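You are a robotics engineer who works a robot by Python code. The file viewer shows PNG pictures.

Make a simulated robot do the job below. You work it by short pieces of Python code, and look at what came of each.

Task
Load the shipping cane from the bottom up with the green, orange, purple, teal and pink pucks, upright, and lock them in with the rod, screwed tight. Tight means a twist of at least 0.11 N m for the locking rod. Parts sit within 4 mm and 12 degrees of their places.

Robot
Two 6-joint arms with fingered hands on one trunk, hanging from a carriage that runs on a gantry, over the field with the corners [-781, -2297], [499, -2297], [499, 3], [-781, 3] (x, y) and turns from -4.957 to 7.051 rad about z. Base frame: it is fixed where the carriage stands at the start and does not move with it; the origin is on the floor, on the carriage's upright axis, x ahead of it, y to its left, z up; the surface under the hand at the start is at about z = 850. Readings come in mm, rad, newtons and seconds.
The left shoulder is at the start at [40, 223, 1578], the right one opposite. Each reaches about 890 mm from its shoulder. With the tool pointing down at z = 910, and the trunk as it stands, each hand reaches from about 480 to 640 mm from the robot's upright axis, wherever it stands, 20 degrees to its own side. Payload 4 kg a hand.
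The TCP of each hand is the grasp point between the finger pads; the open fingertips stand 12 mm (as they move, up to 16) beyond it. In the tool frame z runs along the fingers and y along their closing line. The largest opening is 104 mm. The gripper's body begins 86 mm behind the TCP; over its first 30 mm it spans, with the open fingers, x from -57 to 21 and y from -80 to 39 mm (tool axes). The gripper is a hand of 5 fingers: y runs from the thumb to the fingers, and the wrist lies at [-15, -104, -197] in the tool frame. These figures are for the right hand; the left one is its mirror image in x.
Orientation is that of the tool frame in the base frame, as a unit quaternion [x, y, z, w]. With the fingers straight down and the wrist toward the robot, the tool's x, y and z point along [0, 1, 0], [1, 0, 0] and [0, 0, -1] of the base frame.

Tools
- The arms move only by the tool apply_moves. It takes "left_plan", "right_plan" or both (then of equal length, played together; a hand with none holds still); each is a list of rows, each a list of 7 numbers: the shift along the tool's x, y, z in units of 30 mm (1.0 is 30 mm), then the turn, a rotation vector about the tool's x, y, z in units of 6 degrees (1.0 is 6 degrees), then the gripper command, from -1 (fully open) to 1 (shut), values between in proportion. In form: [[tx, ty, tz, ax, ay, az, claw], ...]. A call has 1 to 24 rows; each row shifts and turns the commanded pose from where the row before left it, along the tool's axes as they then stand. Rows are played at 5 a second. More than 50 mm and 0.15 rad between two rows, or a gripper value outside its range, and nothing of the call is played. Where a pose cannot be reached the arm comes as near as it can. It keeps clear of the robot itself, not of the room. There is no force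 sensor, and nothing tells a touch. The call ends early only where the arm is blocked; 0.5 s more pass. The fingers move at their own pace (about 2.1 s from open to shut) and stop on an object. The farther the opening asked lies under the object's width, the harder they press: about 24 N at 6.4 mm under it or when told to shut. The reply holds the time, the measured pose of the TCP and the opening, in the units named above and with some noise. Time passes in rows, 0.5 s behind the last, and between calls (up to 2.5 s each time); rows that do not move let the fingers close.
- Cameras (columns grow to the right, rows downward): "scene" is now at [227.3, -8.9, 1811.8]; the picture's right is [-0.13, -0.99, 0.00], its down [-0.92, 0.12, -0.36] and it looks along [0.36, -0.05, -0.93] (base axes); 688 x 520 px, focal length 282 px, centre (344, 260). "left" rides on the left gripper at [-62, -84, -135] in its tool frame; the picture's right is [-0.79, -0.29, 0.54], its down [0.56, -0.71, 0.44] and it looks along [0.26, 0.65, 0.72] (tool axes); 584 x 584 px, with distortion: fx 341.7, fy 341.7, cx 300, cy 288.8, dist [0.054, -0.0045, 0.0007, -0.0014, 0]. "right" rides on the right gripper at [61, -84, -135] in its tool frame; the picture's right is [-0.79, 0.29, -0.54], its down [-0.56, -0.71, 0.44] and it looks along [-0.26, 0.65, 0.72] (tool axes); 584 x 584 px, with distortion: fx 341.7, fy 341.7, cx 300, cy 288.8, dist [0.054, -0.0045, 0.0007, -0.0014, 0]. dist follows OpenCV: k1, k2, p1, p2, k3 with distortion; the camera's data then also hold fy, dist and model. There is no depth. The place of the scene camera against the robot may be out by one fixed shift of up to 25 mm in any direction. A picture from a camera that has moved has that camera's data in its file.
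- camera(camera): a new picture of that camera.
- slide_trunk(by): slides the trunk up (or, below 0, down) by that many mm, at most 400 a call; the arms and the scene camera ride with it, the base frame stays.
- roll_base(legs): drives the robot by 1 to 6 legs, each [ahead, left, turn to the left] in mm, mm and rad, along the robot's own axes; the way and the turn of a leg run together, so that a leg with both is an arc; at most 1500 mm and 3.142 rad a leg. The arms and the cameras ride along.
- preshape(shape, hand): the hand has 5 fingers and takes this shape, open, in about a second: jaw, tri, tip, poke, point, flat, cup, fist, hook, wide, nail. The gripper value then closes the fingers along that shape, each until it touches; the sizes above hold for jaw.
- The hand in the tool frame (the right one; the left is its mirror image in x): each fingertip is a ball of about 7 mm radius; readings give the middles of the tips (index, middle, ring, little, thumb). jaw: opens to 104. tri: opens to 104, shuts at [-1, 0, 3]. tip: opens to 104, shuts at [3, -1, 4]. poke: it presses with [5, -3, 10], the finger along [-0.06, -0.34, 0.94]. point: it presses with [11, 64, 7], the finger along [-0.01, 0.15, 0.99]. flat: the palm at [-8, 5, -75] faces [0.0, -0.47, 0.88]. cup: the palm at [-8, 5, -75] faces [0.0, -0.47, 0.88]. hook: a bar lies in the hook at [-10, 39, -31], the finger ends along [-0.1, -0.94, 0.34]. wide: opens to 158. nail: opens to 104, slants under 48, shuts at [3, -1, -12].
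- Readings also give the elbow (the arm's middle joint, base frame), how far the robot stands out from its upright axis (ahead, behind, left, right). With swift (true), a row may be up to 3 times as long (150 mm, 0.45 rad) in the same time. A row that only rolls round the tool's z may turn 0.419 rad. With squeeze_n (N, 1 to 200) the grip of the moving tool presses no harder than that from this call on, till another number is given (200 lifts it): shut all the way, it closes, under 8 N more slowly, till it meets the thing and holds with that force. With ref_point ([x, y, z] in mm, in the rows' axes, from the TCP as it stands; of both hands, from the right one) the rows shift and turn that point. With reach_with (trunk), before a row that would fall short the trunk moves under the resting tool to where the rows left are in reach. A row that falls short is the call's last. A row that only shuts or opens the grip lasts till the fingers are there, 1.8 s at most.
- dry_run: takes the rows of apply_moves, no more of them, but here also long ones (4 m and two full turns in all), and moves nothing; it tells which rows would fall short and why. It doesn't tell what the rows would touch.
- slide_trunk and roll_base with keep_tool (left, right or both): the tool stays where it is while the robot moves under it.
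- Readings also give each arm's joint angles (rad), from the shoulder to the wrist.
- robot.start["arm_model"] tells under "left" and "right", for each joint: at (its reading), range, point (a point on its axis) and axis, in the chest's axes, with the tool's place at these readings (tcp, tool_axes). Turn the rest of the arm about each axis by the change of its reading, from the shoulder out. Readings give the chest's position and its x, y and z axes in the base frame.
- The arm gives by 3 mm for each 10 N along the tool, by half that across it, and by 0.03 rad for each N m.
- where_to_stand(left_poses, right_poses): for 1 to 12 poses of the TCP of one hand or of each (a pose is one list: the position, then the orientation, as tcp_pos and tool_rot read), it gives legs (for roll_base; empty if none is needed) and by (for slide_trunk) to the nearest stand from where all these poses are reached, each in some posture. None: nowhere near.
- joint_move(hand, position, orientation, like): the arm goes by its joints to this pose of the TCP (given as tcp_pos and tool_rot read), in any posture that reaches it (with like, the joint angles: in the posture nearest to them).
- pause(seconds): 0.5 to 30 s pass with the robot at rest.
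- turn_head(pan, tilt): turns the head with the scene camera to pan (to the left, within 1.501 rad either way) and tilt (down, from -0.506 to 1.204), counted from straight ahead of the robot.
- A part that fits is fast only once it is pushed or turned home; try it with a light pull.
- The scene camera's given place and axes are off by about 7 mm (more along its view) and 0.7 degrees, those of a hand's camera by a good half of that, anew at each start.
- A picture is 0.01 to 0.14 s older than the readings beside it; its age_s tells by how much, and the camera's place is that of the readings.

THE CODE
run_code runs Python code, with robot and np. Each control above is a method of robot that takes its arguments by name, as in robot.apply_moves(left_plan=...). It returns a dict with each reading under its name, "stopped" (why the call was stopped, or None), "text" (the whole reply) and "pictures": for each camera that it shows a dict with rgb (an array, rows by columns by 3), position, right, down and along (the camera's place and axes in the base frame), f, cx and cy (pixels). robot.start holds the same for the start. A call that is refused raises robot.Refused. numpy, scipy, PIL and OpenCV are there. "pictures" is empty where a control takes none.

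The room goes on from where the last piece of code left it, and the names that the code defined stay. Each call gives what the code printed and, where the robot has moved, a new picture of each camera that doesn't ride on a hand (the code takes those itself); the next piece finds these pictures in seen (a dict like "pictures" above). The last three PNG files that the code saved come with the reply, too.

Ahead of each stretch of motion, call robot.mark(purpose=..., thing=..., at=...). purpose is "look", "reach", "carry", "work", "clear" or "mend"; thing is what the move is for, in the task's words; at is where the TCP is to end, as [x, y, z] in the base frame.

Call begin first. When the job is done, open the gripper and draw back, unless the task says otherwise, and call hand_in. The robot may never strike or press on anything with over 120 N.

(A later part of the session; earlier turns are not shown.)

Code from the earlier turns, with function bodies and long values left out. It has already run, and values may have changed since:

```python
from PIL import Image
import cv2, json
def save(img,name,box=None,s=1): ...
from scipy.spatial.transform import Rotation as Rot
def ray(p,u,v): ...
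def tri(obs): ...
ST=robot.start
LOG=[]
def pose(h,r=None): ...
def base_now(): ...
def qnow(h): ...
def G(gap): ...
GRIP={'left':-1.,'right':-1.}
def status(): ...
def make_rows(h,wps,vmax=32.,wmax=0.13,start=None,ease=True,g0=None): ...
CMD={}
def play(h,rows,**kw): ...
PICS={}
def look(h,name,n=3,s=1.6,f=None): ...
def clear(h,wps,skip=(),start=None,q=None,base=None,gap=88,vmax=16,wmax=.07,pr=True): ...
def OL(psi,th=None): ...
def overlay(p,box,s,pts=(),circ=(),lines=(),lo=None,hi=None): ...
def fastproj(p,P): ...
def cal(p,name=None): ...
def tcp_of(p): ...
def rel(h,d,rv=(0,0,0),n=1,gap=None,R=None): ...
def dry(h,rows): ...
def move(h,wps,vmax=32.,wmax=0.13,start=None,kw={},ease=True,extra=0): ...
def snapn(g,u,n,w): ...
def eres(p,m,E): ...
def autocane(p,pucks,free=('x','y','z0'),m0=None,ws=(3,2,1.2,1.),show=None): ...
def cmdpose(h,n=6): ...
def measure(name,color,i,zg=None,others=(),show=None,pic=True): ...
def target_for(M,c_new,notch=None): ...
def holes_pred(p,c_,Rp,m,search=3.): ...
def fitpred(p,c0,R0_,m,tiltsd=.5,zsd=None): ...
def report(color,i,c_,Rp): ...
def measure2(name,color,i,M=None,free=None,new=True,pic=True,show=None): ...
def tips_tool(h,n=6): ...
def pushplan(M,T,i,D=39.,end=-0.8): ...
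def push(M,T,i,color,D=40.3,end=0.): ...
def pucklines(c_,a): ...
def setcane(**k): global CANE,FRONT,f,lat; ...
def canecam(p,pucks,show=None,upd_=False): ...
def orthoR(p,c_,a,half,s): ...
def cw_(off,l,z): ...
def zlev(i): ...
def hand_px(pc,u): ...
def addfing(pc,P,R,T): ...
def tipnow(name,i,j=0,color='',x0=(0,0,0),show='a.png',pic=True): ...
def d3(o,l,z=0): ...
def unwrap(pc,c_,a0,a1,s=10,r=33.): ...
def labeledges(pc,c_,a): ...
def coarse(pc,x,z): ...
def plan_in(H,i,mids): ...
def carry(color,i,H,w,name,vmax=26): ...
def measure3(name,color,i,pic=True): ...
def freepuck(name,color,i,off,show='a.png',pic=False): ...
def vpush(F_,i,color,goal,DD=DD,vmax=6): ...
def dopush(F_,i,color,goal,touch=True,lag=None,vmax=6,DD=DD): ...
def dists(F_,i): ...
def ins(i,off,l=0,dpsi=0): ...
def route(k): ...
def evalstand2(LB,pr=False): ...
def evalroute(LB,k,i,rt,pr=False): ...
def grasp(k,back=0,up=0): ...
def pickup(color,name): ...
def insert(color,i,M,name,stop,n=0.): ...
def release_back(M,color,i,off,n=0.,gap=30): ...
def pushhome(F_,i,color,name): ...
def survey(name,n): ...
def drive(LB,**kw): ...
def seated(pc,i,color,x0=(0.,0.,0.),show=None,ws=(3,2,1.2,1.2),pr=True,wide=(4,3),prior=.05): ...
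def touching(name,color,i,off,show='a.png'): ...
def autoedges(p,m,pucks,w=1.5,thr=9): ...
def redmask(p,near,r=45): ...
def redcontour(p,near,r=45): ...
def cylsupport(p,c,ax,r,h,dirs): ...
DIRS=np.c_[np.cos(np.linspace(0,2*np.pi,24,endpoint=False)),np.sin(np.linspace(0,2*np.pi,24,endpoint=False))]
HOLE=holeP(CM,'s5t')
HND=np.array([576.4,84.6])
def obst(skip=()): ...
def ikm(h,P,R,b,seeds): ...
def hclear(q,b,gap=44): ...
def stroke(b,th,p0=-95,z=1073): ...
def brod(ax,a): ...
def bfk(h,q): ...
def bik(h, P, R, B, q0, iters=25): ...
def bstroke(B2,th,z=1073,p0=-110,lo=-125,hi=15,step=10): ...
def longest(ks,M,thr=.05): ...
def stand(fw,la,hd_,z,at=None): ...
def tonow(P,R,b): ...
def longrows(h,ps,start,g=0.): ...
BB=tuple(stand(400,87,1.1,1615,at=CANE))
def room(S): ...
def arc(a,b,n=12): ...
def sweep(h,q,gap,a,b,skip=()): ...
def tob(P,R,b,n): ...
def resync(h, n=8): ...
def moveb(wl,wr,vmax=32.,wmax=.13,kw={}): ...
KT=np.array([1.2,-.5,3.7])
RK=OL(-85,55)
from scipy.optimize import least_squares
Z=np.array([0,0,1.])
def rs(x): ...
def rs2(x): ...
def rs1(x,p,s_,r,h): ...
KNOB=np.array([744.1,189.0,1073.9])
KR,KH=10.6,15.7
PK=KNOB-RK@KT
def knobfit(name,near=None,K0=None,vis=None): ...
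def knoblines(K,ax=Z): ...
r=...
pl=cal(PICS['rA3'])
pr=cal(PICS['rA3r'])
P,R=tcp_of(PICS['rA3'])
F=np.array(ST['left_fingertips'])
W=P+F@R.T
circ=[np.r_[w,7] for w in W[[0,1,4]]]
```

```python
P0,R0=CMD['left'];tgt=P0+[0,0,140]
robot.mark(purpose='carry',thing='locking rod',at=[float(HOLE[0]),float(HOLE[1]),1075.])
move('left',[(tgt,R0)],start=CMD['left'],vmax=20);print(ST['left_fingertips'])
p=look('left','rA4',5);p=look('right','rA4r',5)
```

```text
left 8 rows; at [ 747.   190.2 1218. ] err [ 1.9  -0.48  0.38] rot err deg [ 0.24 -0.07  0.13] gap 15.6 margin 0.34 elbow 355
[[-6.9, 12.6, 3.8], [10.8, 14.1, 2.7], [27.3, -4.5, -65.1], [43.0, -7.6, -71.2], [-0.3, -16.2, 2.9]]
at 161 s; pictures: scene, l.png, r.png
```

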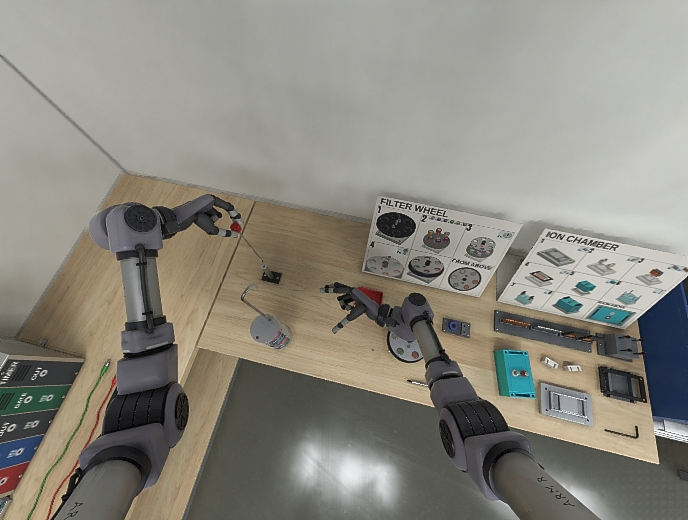

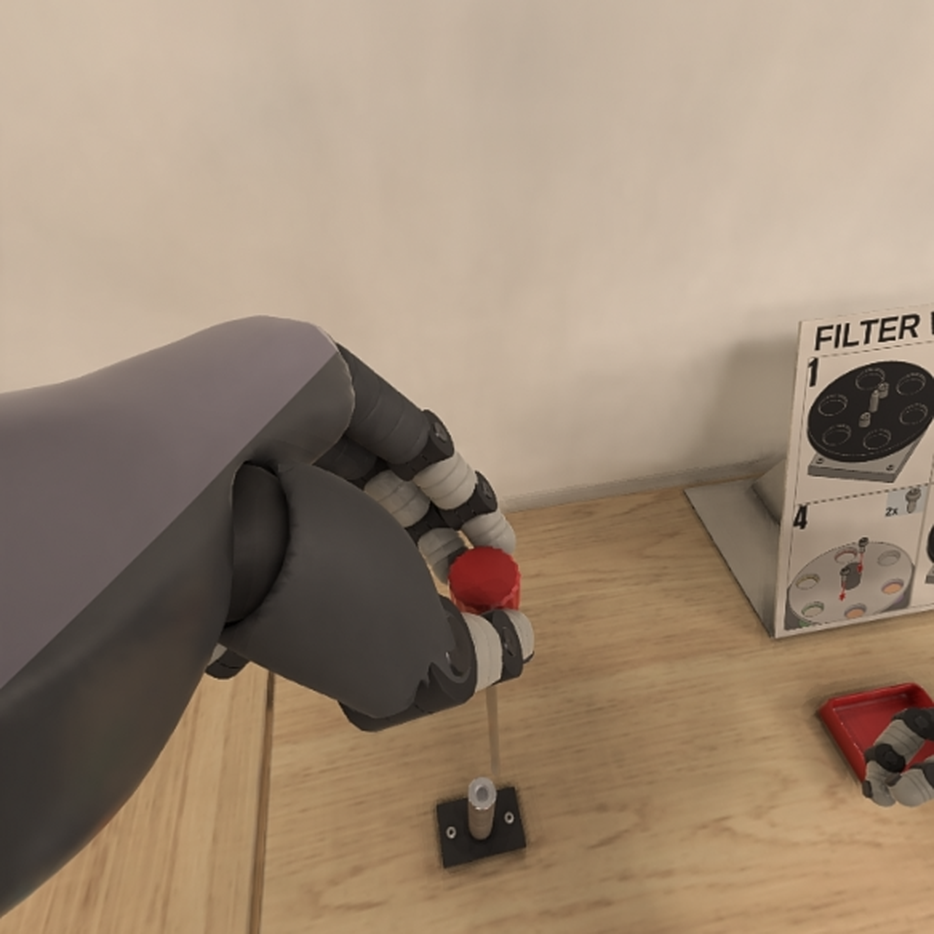

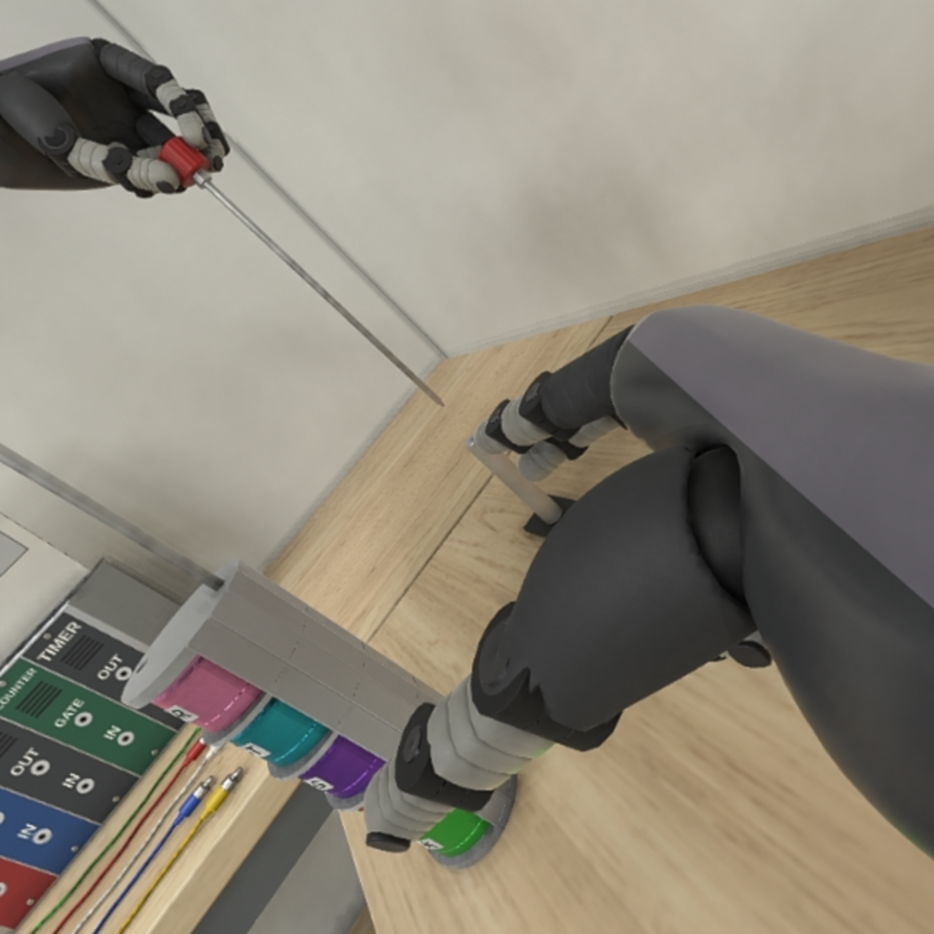

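```python
pl=cal(PICS['rA4']);pr=cal(PICS['rA4r'])
def grid(p,box,s,name,lo=None,hi=None,step=10):
    im=cv2.resize(p['rgb'][box[1]:box[3],box[0]:box[2]],None,fx=s,fy=s,interpolation=cv2.INTER_CUBIC).astype(float)
    lo=np.percentile(im,1) if lo is None else lo;hi=np.percentile(im,99.5) if hi is None else hi
    im=np.ascontiguousarray(np.clip((im-lo)/(hi-lo)*255,0,255).astype(np.uint8))
    for x in range(-(-box[0]//step)*step,box[2],step): X=int((x-box[0]+.5)*s);cv2.line(im,(X,0),(X,8),(0,255,255),1);cv2.putText(im,str(x),(X-12,22),0,.4,(0,255,255),1)
    for y in range(-(-box[1]//step)*step,box[3],step): Y=int((y-box[1]+.5)*s);cv2.line(im,(0,Y),(8,Y),(0,255,255),1);cv2.putText(im,str(y),(10,Y+4),0,.4,(0,255,255),1)
    Image.fromarray(im).save(name)
grid(pl,(275,420,345,520),9,'l.png');grid(pr,(235,215,305,285),12,'r.png');grid(pr,(90,70,160,140),12,'s.png')
```

```text
at 161 s; pictures: l.png, r.png, s.png
```

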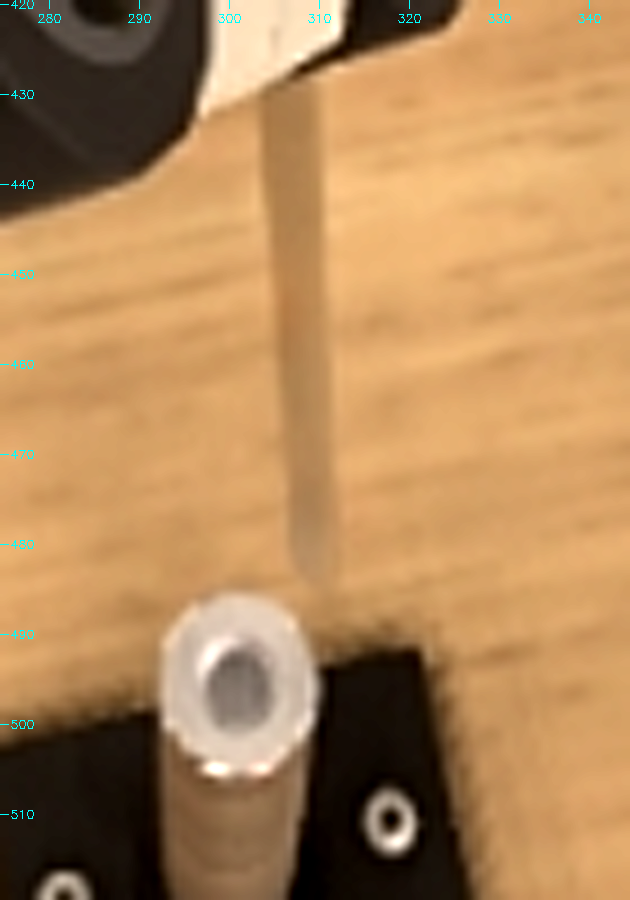

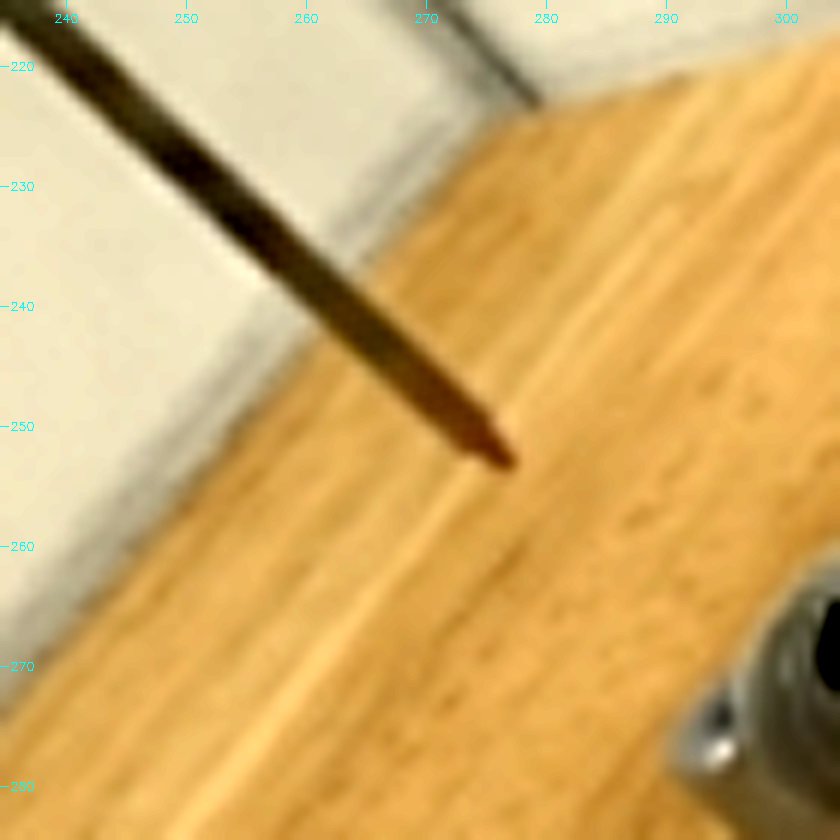

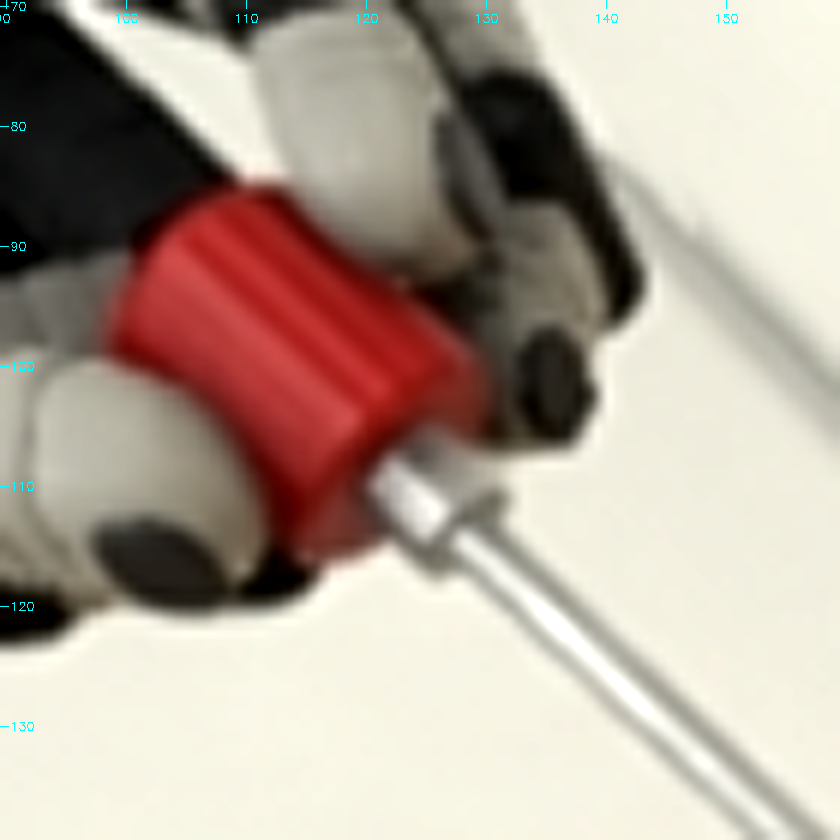

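```python
T,e=tri([(pl,309.6,484.3),(pr,277.1,253.3)]);print('tip',T,e)
P,R=tcp_of(PICS['rA4']);print('TCP',P)
print('holder top',tri([(pl,301.2,495.3),(pr,295.5,275.5)]))
def sub(c,dirs): return (c@dirs.T).max(0)
cl=redcontour(pl,(303,362));cr=redcontour(pr,(114,100),25)
ang=np.degrees(np.arctan2(DIRS[:,1],DIRS[:,0]))%360
ml=(ang>=180)&(ang<=360)|(ang==0);mr=np.isin(np.round(ang),[0,15,30,75,90,105,180,195,210,225,240,255,270])
def rs(x):
    ax=(x-T)/np.linalg.norm(x-T);return np.r_[(cylsupport(pl,x,ax,KR,KH,DIRS)-sub(cl,DIRS))[ml],(cylsupport(pr,x,ax,KR,KH,DIRS)-sub(cr,DIRS))[mr]]
s=least_squares(rs,P+R@KT);K=s.x;print('knob',K,np.round(s.fun,1));ax=(K-T)/np.linalg.norm(K-T);print('L',np.linalg.norm(K-T),'tilt deg',np.degrees(ax[:2]))
print('tool: knob',R.T@(K-P),'tip',R.T@(T-P))
for t in (10,12,13,14,15): print(t,fastproj(pr,(K-ax*t)[None]))
Image.fromarray(overlay(pl,(260,320,350,500),5,lines=knoblines(K,ax)+[np.linspace(K,T,40)])).save('l.png')
Image.fromarray(overlay(pr,(90,70,290,270),5,lines=knoblines(K,ax)+[np.linspace(K,T,40)])).save('r.png')
```

```text
tip [745.04 180.1  996.66] [array([ 0. , -1.2]), array([-0.4,  0.7])]
TCP [ 746.67  190.84 1218.06]
holder top (array([744.32, 188.07, 957.43]), [array([0. , 0.5]), array([ 0.2, -0.3])])
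knob [ 746.64  189.44 1215.35] [-1.  -0.4 -0.4 -0.5 -0.4  0.1  0.3  0.8  0.7  0.5  0.1 -0.1 -0.5 -1.2
 -1.6 -1.2  0.3  0.  -0.3  0.7  0.  -1.2 -1.8 -1.3 -0.7  0.2]
L 218.8962696456573 tilt deg [0.42 2.45]
tool: knob [ 0.39 -0.16  3.01] tip [117.08  -3.15 188.19]
10 [[122.89 109.36]]
12 [[124.74 111.11]]
13 [[125.66 111.97]]
14 [[126.58 112.84]]
15 [[127.5 113.7]]
at 161 s; pictures: l.png, r.png
```

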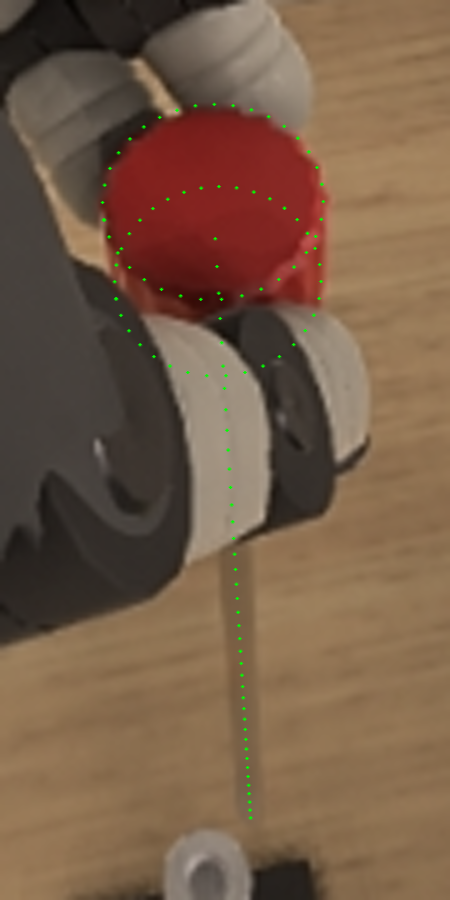

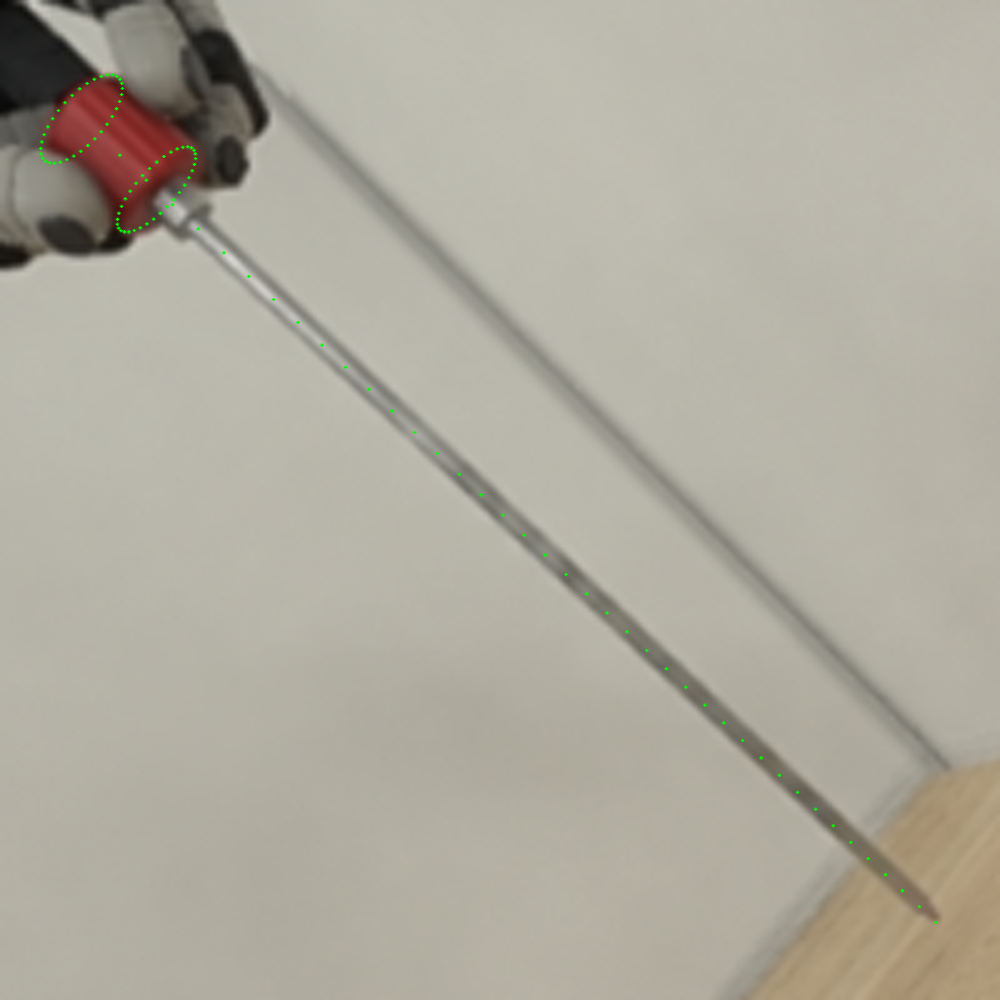

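```python
KTOOL=R.T@(K-P);TTOOL=R.T@(T-P);RL=218.9
b0=base_now()
sweep('left',qnow('left'),20,b0,BB,skip=('rod',));sweep('right',qnow('right'),104,b0,BB,skip=('rod',))
print([np.round(tob(T,R,b0,bs)[0]).tolist() for bs in arc(b0,BB,6)])
drive(BB);status()
for h in CMD: resync(h);print(h,CMD[h][0])
p=look('left','rB0',5);p=look('right','rB0r',5)
```

```text
left {'handle': 101, 'hook': 101} poster/wall [332 273] ymax -204 xmax 446
right {'cane': 56, 'handle': 71, 'wheel': 81, 'tray': 108} poster/wall [ 66 204] ymax -204 xmax 446
[[745.0, 180.0, 999.0], [714.0, 218.0, 999.0], [678.0, 251.0, 999.0], [638.0, 278.0, 999.0], [593.0, 299.0, 999.0], [547.0, 314.0, 999.0]]
base [ 447.5 -303.2    1.1 1612.6]
left [ 538.4  320.8 1218.4] z [0.427, -0.379, -0.821] yhead 48.3 gap 15.6 q [ 0.46  0.18  1.48  0.84 -1.38 -0.01]
right [ 631.6   67.1 1024. ] z [-0.943, 0.284, -0.176] yhead 73.3 gap 100.8 q [ 0.16 -0.01  0.88  1.69 -1.08 -0.64]
base [ 447.5 -303.2    1.1 1612.6] t 163.2
right [ 632.32   68.02 1023.97]
left [ 538.96  320.21 1218.02]
at 163 s; pictures: scene, l.png, r.png
```

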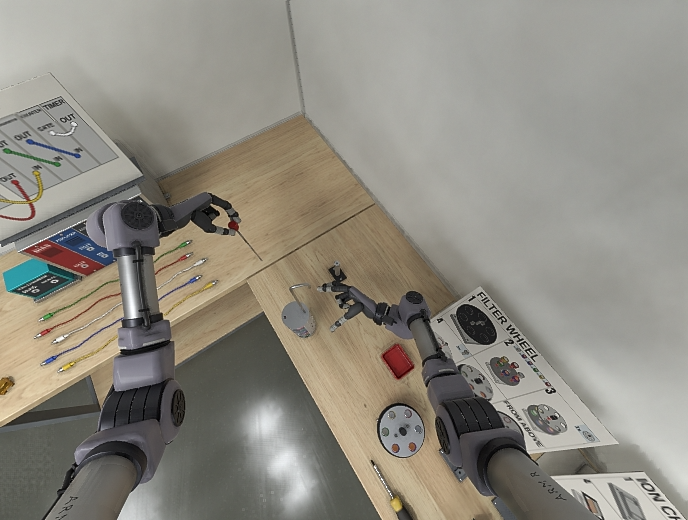

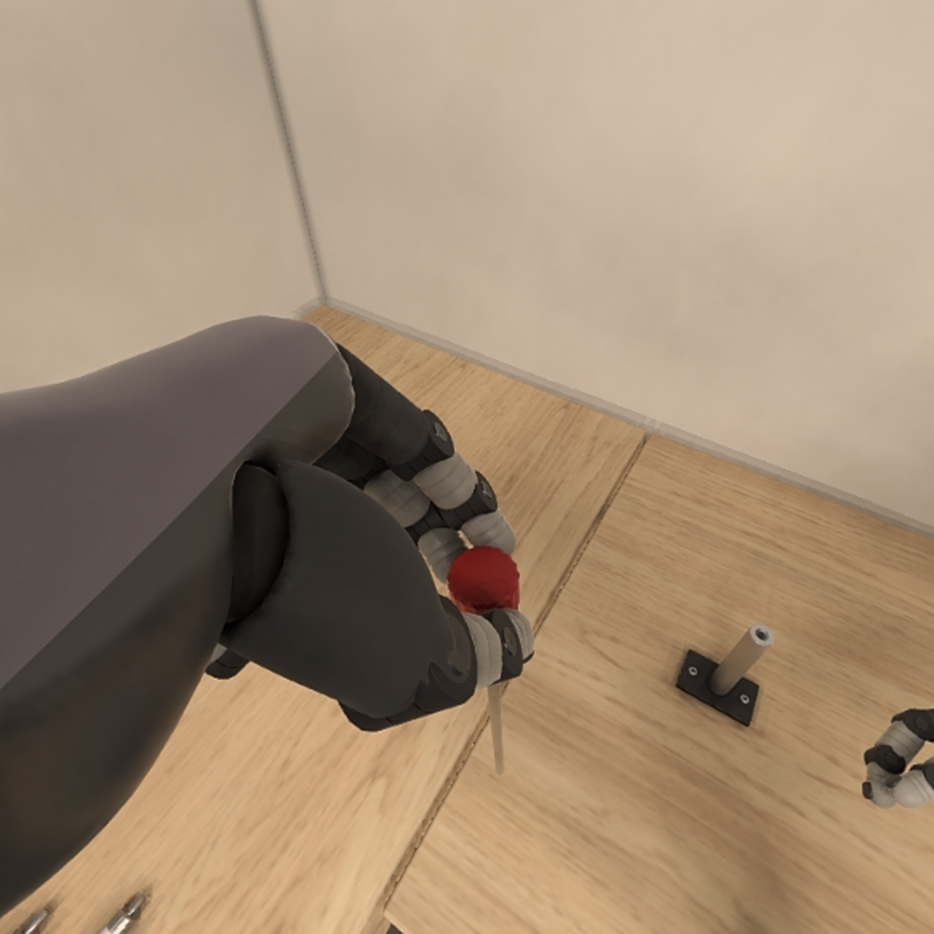

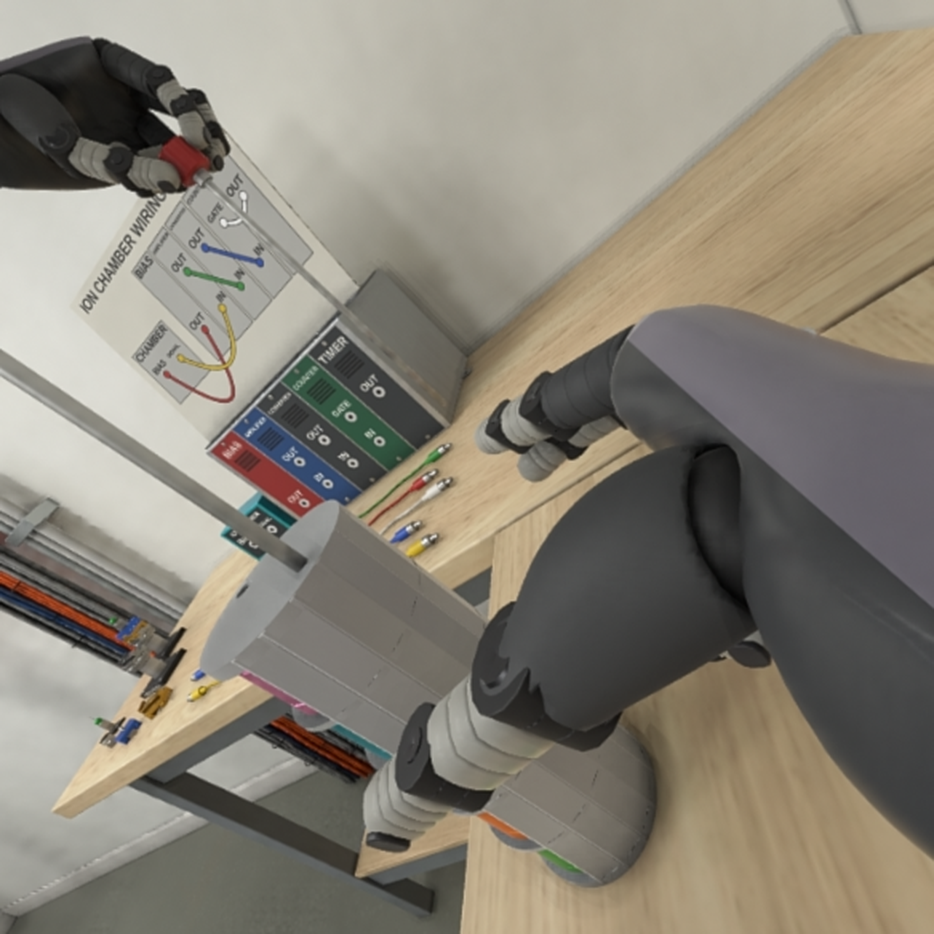

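```python
pl=cal(PICS['rB0']);pr=cal(PICS['rB0r'])
grid(pl,(275,420,345,520),9,'l.png');grid(pr,(235,215,305,285),12,'r.png');grid(pr,(115,305,235,425),8,'s.png');print(ST['left_fingertips'])
print(fastproj(pr,np.array([HOLE,np.r_[HND,1054.4]])))
```

```text
[[-6.9, 12.6, 3.8], [10.8, 14.1, 2.7], [27.3, -4.5, -65.1], [43.0, -7.6, -71.2], [-0.3, -16.2, 2.9]]
[[150.24 370.15]
 [188.86 353.85]]
at 163 s; pictures: l.png, r.png, s.png
```

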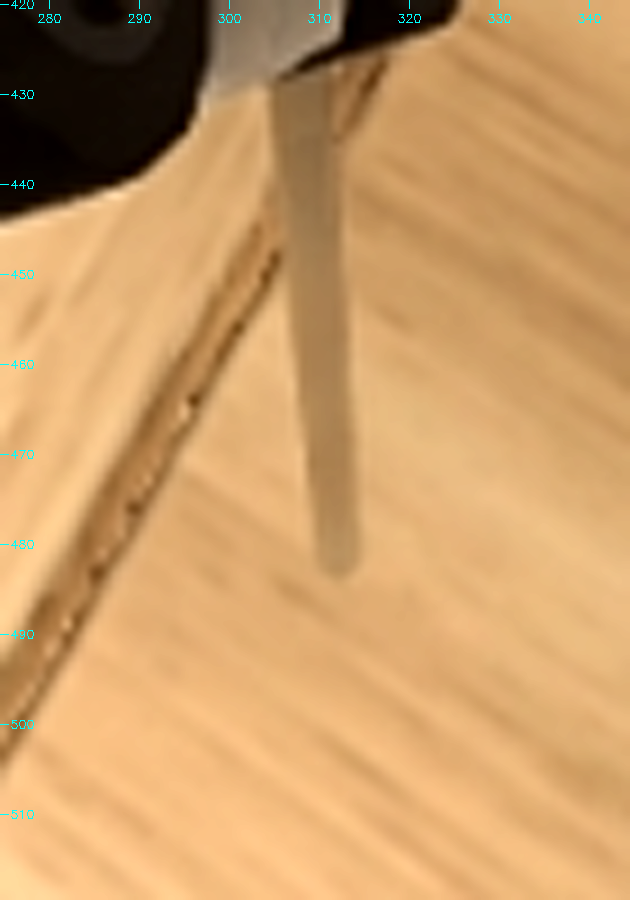

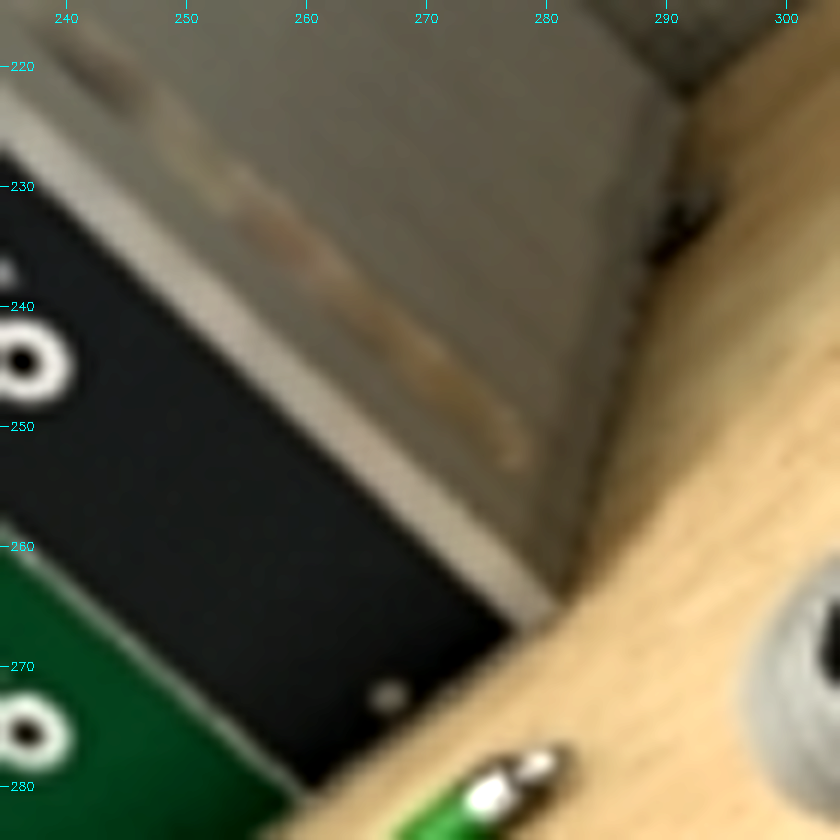

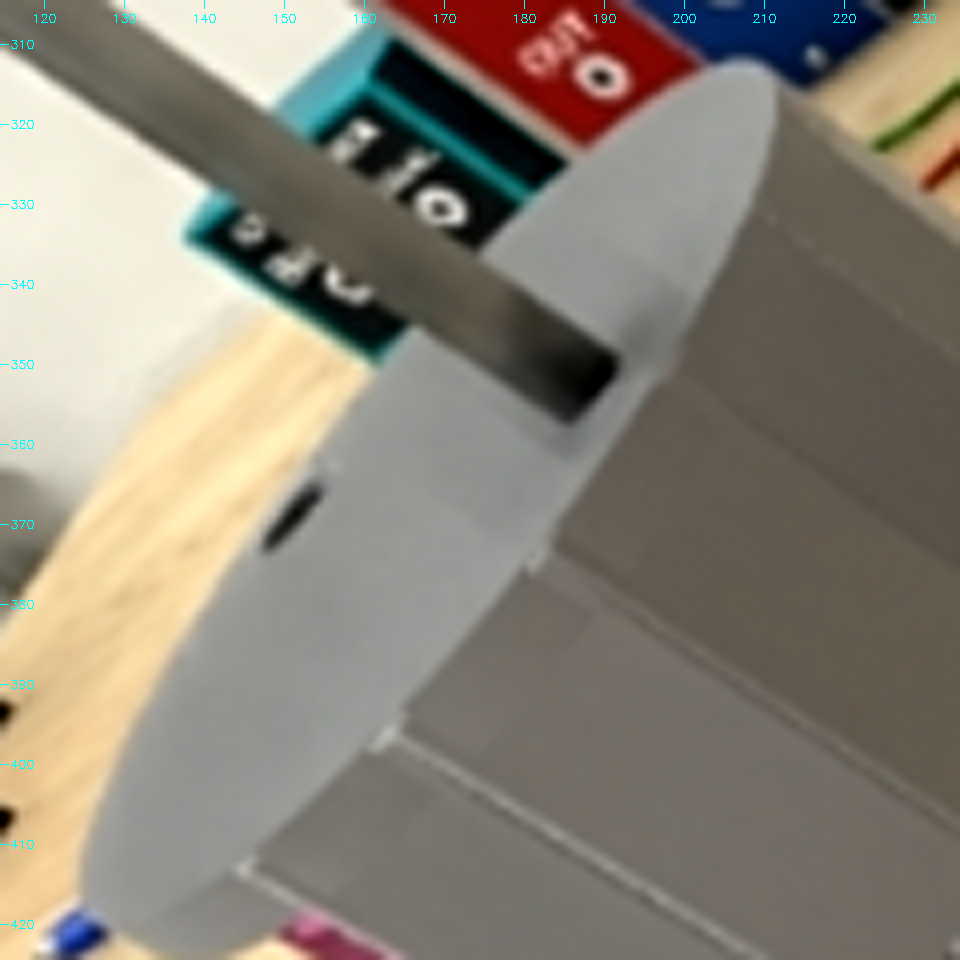

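```python
def tiptool(name,u,v,K=None):
    K=KTOOL if K is None else K
    p=cal(PICS[name]);P,R=tcp_of(PICS[name]);o=R.T@(p['position']-P)-K;d=R.T@ray(p,u,v);b=o@d
    t=-b+np.sqrt(b*b-o@o+RL**2);return K+o+d*t
def upright(psi,Tt,K=None):
    K=KTOOL if K is None else K
    R=OL(psi,58);a=R@(Tt-K);a/=np.linalg.norm(a);c=np.cross(a,[0,0,-1.]);return Rot.from_rotvec(c/np.linalg.norm(c)*np.arcsin(np.linalg.norm(c))).as_matrix()@R
T4=tiptool('rA4',309.6,484.3);T5=tiptool('rB0',312.4,483.2);print(TTOOL,T4,T5)
Tp=T5+(T5-T4)*.7+(TTOOL-T4)*.5;RU=upright(-55,Tp);print('pitch',np.degrees(np.arcsin(-RU[2,2])),'roll',np.degrees(np.arcsin(RU[2,1])))
PU=HOLE+[0,0,12]-RU@Tp;print(PU)
P0,R0=CMD['left'];Rm=Rot.from_rotvec(.5*Rot.from_matrix(RU@R0.T).as_rotvec()).as_matrix()@R0
wl=[(np.array([531,215,PU[2]-1]),Rm),(PU,RU)]
clear('left',wl,start=CMD['left'],gap=20,skip=('rod',))
rows,ps=make_rows('left',wl,30,.13,CMD['left']);print(np.round([P+R@Tp for P,R in ps]))
move('left',wl,start=CMD['left'],vmax=30)
p=look('left','rB1',5);p=look('right','rB1r',5)
```

```text
[117.08  -3.15 188.19] [117.34  -4.09 188.01] [114.94  -4.02 189.51]
pitch 58.986542572219484 roll 0.8770509170840098
[ 523.08  102.82 1288.15]
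n 16 bad 0 margin 0.17 q [ 0.07 -0.02  2.32  0.73 -1.84  0.09] {'handle': (27.9, 15, 0), 'hook': (31.2, 15, 0)}
[[ 547.  296. 1009.]
 [ 544.  274. 1032.]
 [ 541.  251. 1051.]
 [ 538.  226. 1063.]
 [ 535.  201. 1066.]
 [ 532.  174. 1066.]
 [ 529.  146. 1066.]
 [ 525.  117. 1066.]
 [ 524.  102. 1066.]]
left 9 rows; at [ 522.   102.3 1287.4] err [-1.08 -0.52 -0.75] rot err deg [ 0.   -0.22 -0.01] gap 14.8 margin 0.17 elbow 236
at 165 s; pictures: scene, l.png, r.png
```

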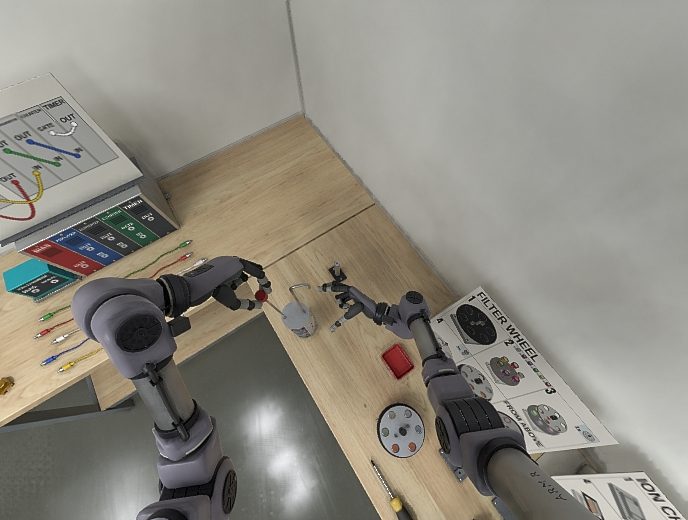

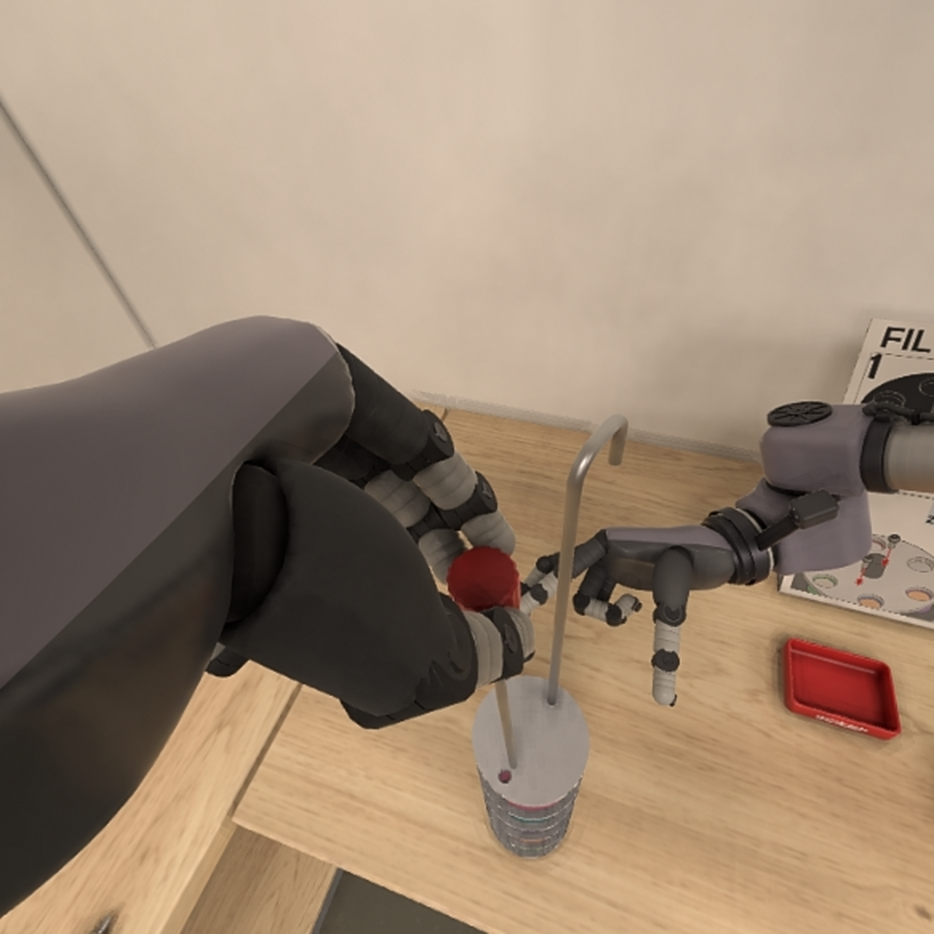

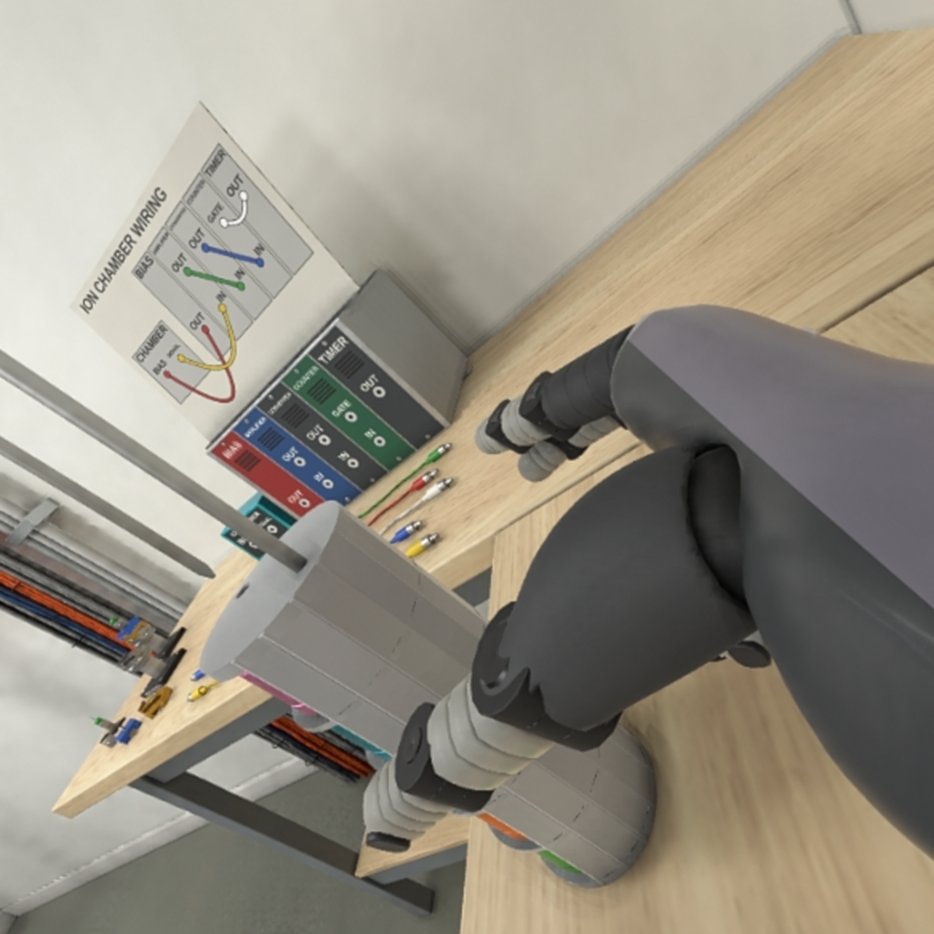

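```python
pl=cal(PICS['rB1']);pr=cal(PICS['rB1r'])
grid(pl,(285,420,375,520),9,'l.png');grid(pr,(105,330,175,400),12,'r.png');print(ST['left_fingertips'])
```

```text
[[-6.9, 12.6, 3.8], [10.8, 14.1, 2.7], [27.0, -4.3, -66.5], [42.8, -7.7, -70.7], [-0.3, -16.2, 2.9]]
at 165 s; pictures: l.png, r.png
```

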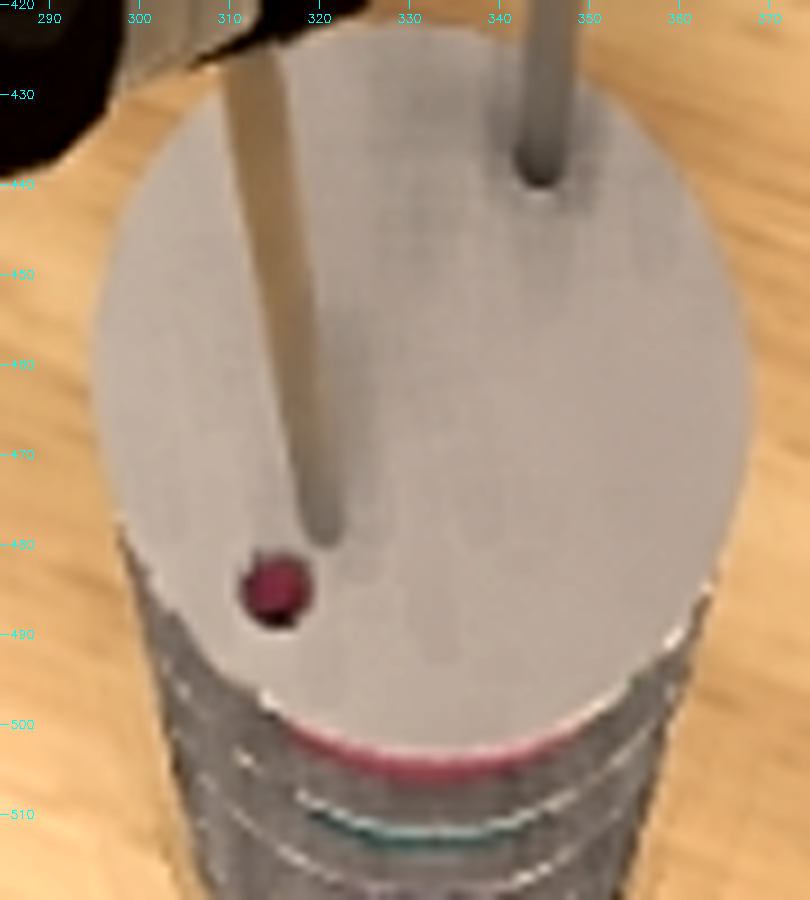

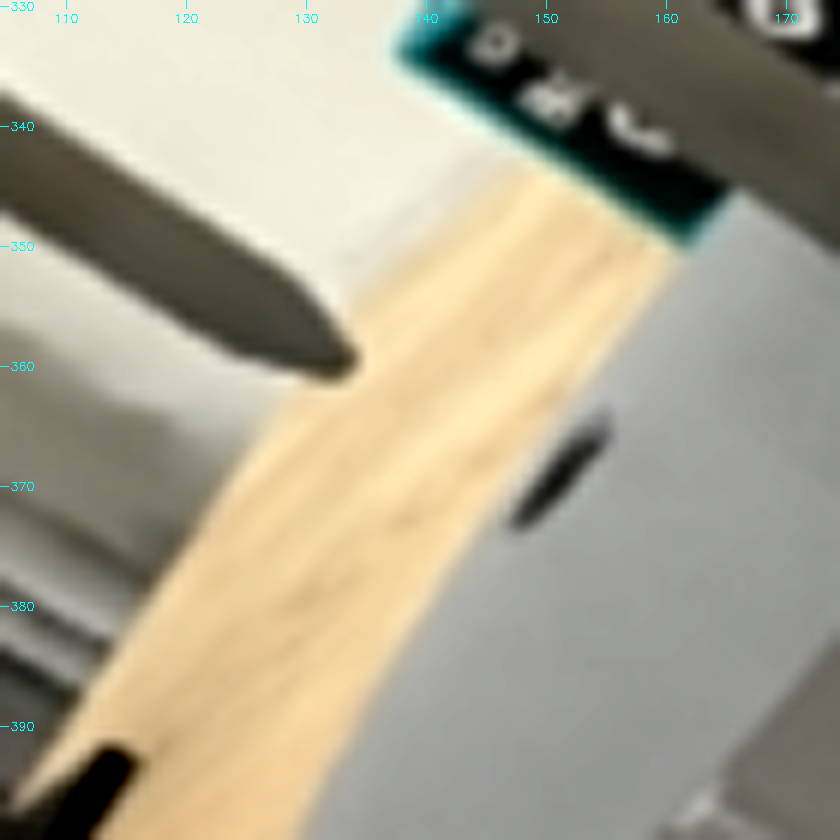

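```python
def align(p,X,u,v):
    p=dict(p);d=ray(p,u,v);w=X-p['position'];p['position']=p['position']+(w-d*(w@d));return p
def rodstate(nl,nr,hl,hr,tl,tr):
    pl=cal(PICS[nl]);pr=cal(PICS[nr]);al=align(pl,HOLE,*hl);ar=align(pr,HOLE,*hr);dl=al['position']-pl['position']
    T,e=tri([(al,*tl),(ar,*tr)]);P,R=tcp_of(PICS[nl]);P=P+dl;K=P+R@KTOOL
    Tt=tiptool(nl,*tl)
    print('cam shifts',dl,ar['position']-pr['position']);print('tip-hole',T-HOLE,e,'by length',P+R@Tt-HOLE,'knob-hole',K-HOLE,'tip tool',Tt,'TCP-cmd',P-CMD['left'][0])
    return T,K,P,R,Tt
T,K,P,R,Tt=rodstate('rB1','rB1r',(315.2,485.2),(151.3,369.4),(320.8,479.4),(133.5,360.0))
```

```text
cam shifts [ 0.73 -0.92  0.07] [-0.54 -0.7   0.1 ]
tip-hole [ 3.74 -4.48 13.57] [array([-0.4, -0.6]), array([-0.5,  0.9])] by length [ 3.83 -4.81 11.62] knob-hole [ -0.76  -0.2  230.42] tip tool [107.44  -3.45 193.92] TCP-cmd [-0.77 -0.21 -0.5 ]
at 165 s; pictures: none, as the robot has not moved
```

```python
def steer(T,K,P,Tn,Kn):
    a=(T-K)/np.linalg.norm(T-K);b=(Tn-Kn)/np.linalg.norm(Tn-Kn);c=np.cross(a,b);D=Rot.from_rotvec(c).as_matrix()
    Pn=Kn+D@(P-K);return Pn-P,np.degrees(c)
Tm=np.r_[HOLE[:2]+[3.8,-4.6],HOLE[2]+12.8]
d,rv=steer(Tm,K,P,np.r_[HOLE[:2]+[-.6,.9],Tm[2]-9.3],np.r_[HOLE[:2]+[-.2,0],K[2]-9.3]);print(d,rv)
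sv=CMD['left'];rows=rel('left',d,rv,2);t=dry('left',rows);print(t[:60])
assert 'every row' in t
play('left',rows)
p=look('left','rB2',5,None);p=look('right','rB2r',5,None)
grid(PICS['rB2'],(295,450,355,510),14,'l.png');grid(PICS['rB2r'],(115,335,175,395),14,'r.png');print(ST['left_fingertips'],ST['time'])
```

```text
[ 0.63  0.13 -9.26] [1.4  1.31 0.  ]
every row is in reach
left fingertips at the last pose, as n
[[-7.3, 12.9, 3.3], [10.8, 14.1, 2.7], [27.0, -4.3, -66.5], [42.8, -7.7, -70.7], [-0.3, -16.2, 2.9]] 166.3
at 166 s; pictures: scene, l.png, r.png
```

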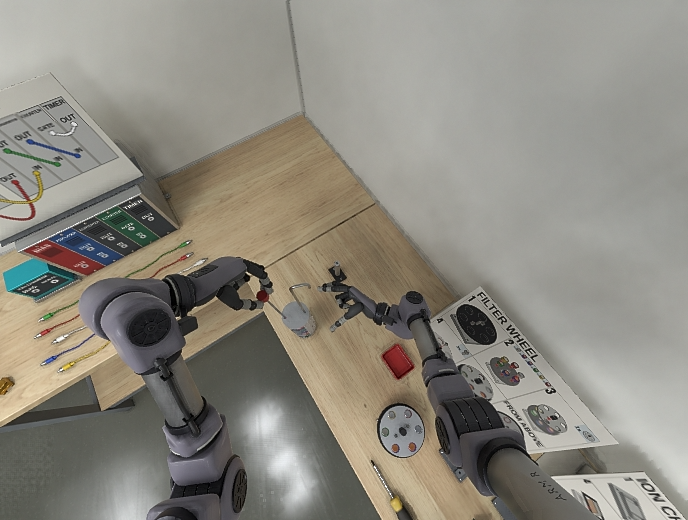

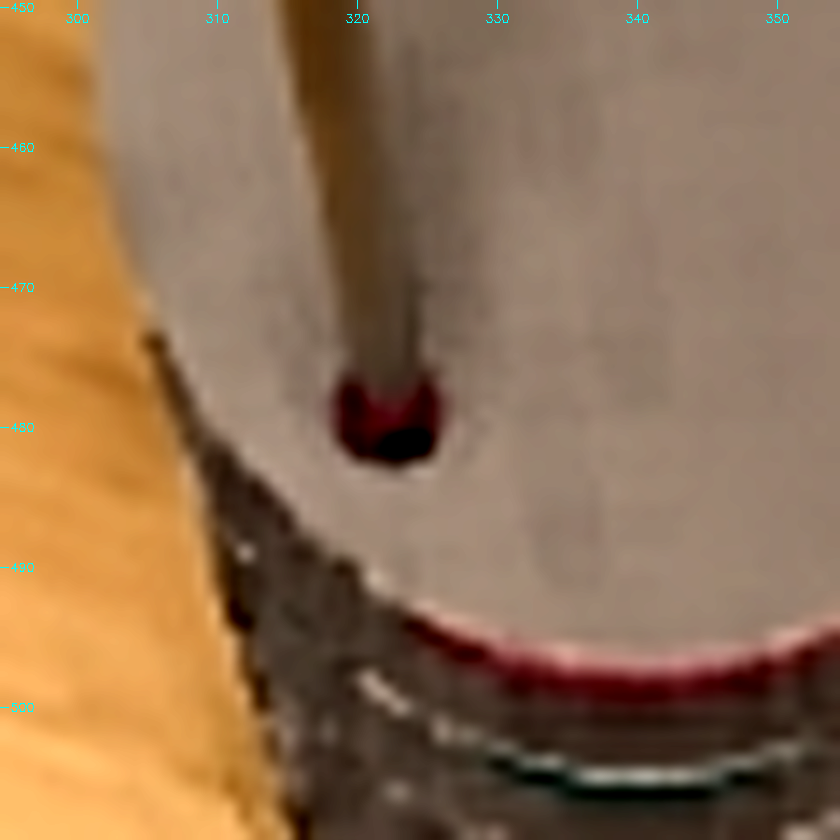

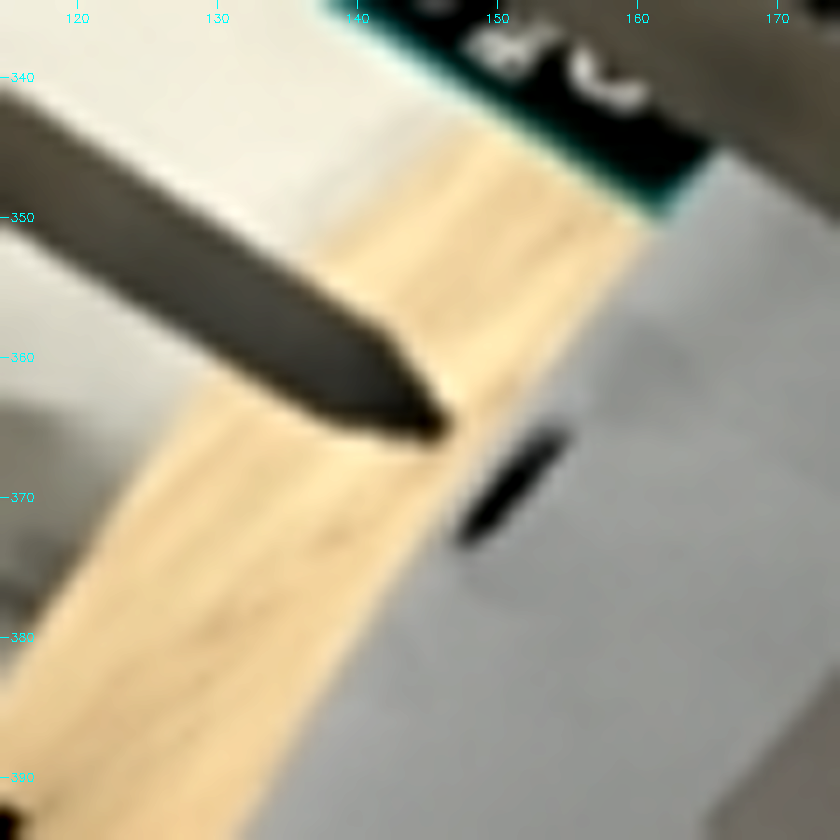

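```python
T,K,P,R,Tt=rodstate('rB2','rB2r',(322.2,478.8),(151.3,369.3),(322.3,477.8),(146.2,365.3))
off=(T-HOLE)[:2]
if np.linalg.norm(off)<1.8:
    rows=rel('left',np.array([-.4*off[0],-.4*off[1],-8]),(0,0,0),1)+rel('left',np.array([0,0,-18.]),(0,0,0),2);t=dry('left',rows);assert 'every row' in t
    play('left',rows)
    p=look('left','rB3',5,None);p=look('right','rB3r',5,None)
    save(PICS['rB3']['rgb'],'l.png',(250,320,430,560),4);save(PICS['rB3r']['rgb'],'r.png',(0,240,260,480),3.5);print(ST['left_fingertips'],ST['time'],pose('left')[0]-CMD['left'][0])
```

```text
cam shifts [ 0.61 -1.18  0.01] [-0.52 -0.64  0.19]
tip-hole [ 0.19 -0.01  4.22] [array([-0.2, -0.3]), array([-0.2,  0.5])] by length [ 0.29 -0.13  2.78] knob-hole [  0.62   1.36 221.67] tip tool [105.87  -2.66 194.81] TCP-cmd [0.07 1.17 0.05]
[[-7.3, 12.9, 3.3], [10.8, 14.1, 2.7], [27.0, -4.3, -66.5], [42.8, -7.7, -70.7], [-0.3, -16.2, 2.9]] 167.2 [-1.03  0.45 -0.98]
at 167 s; pictures: scene, l.png, r.png
```

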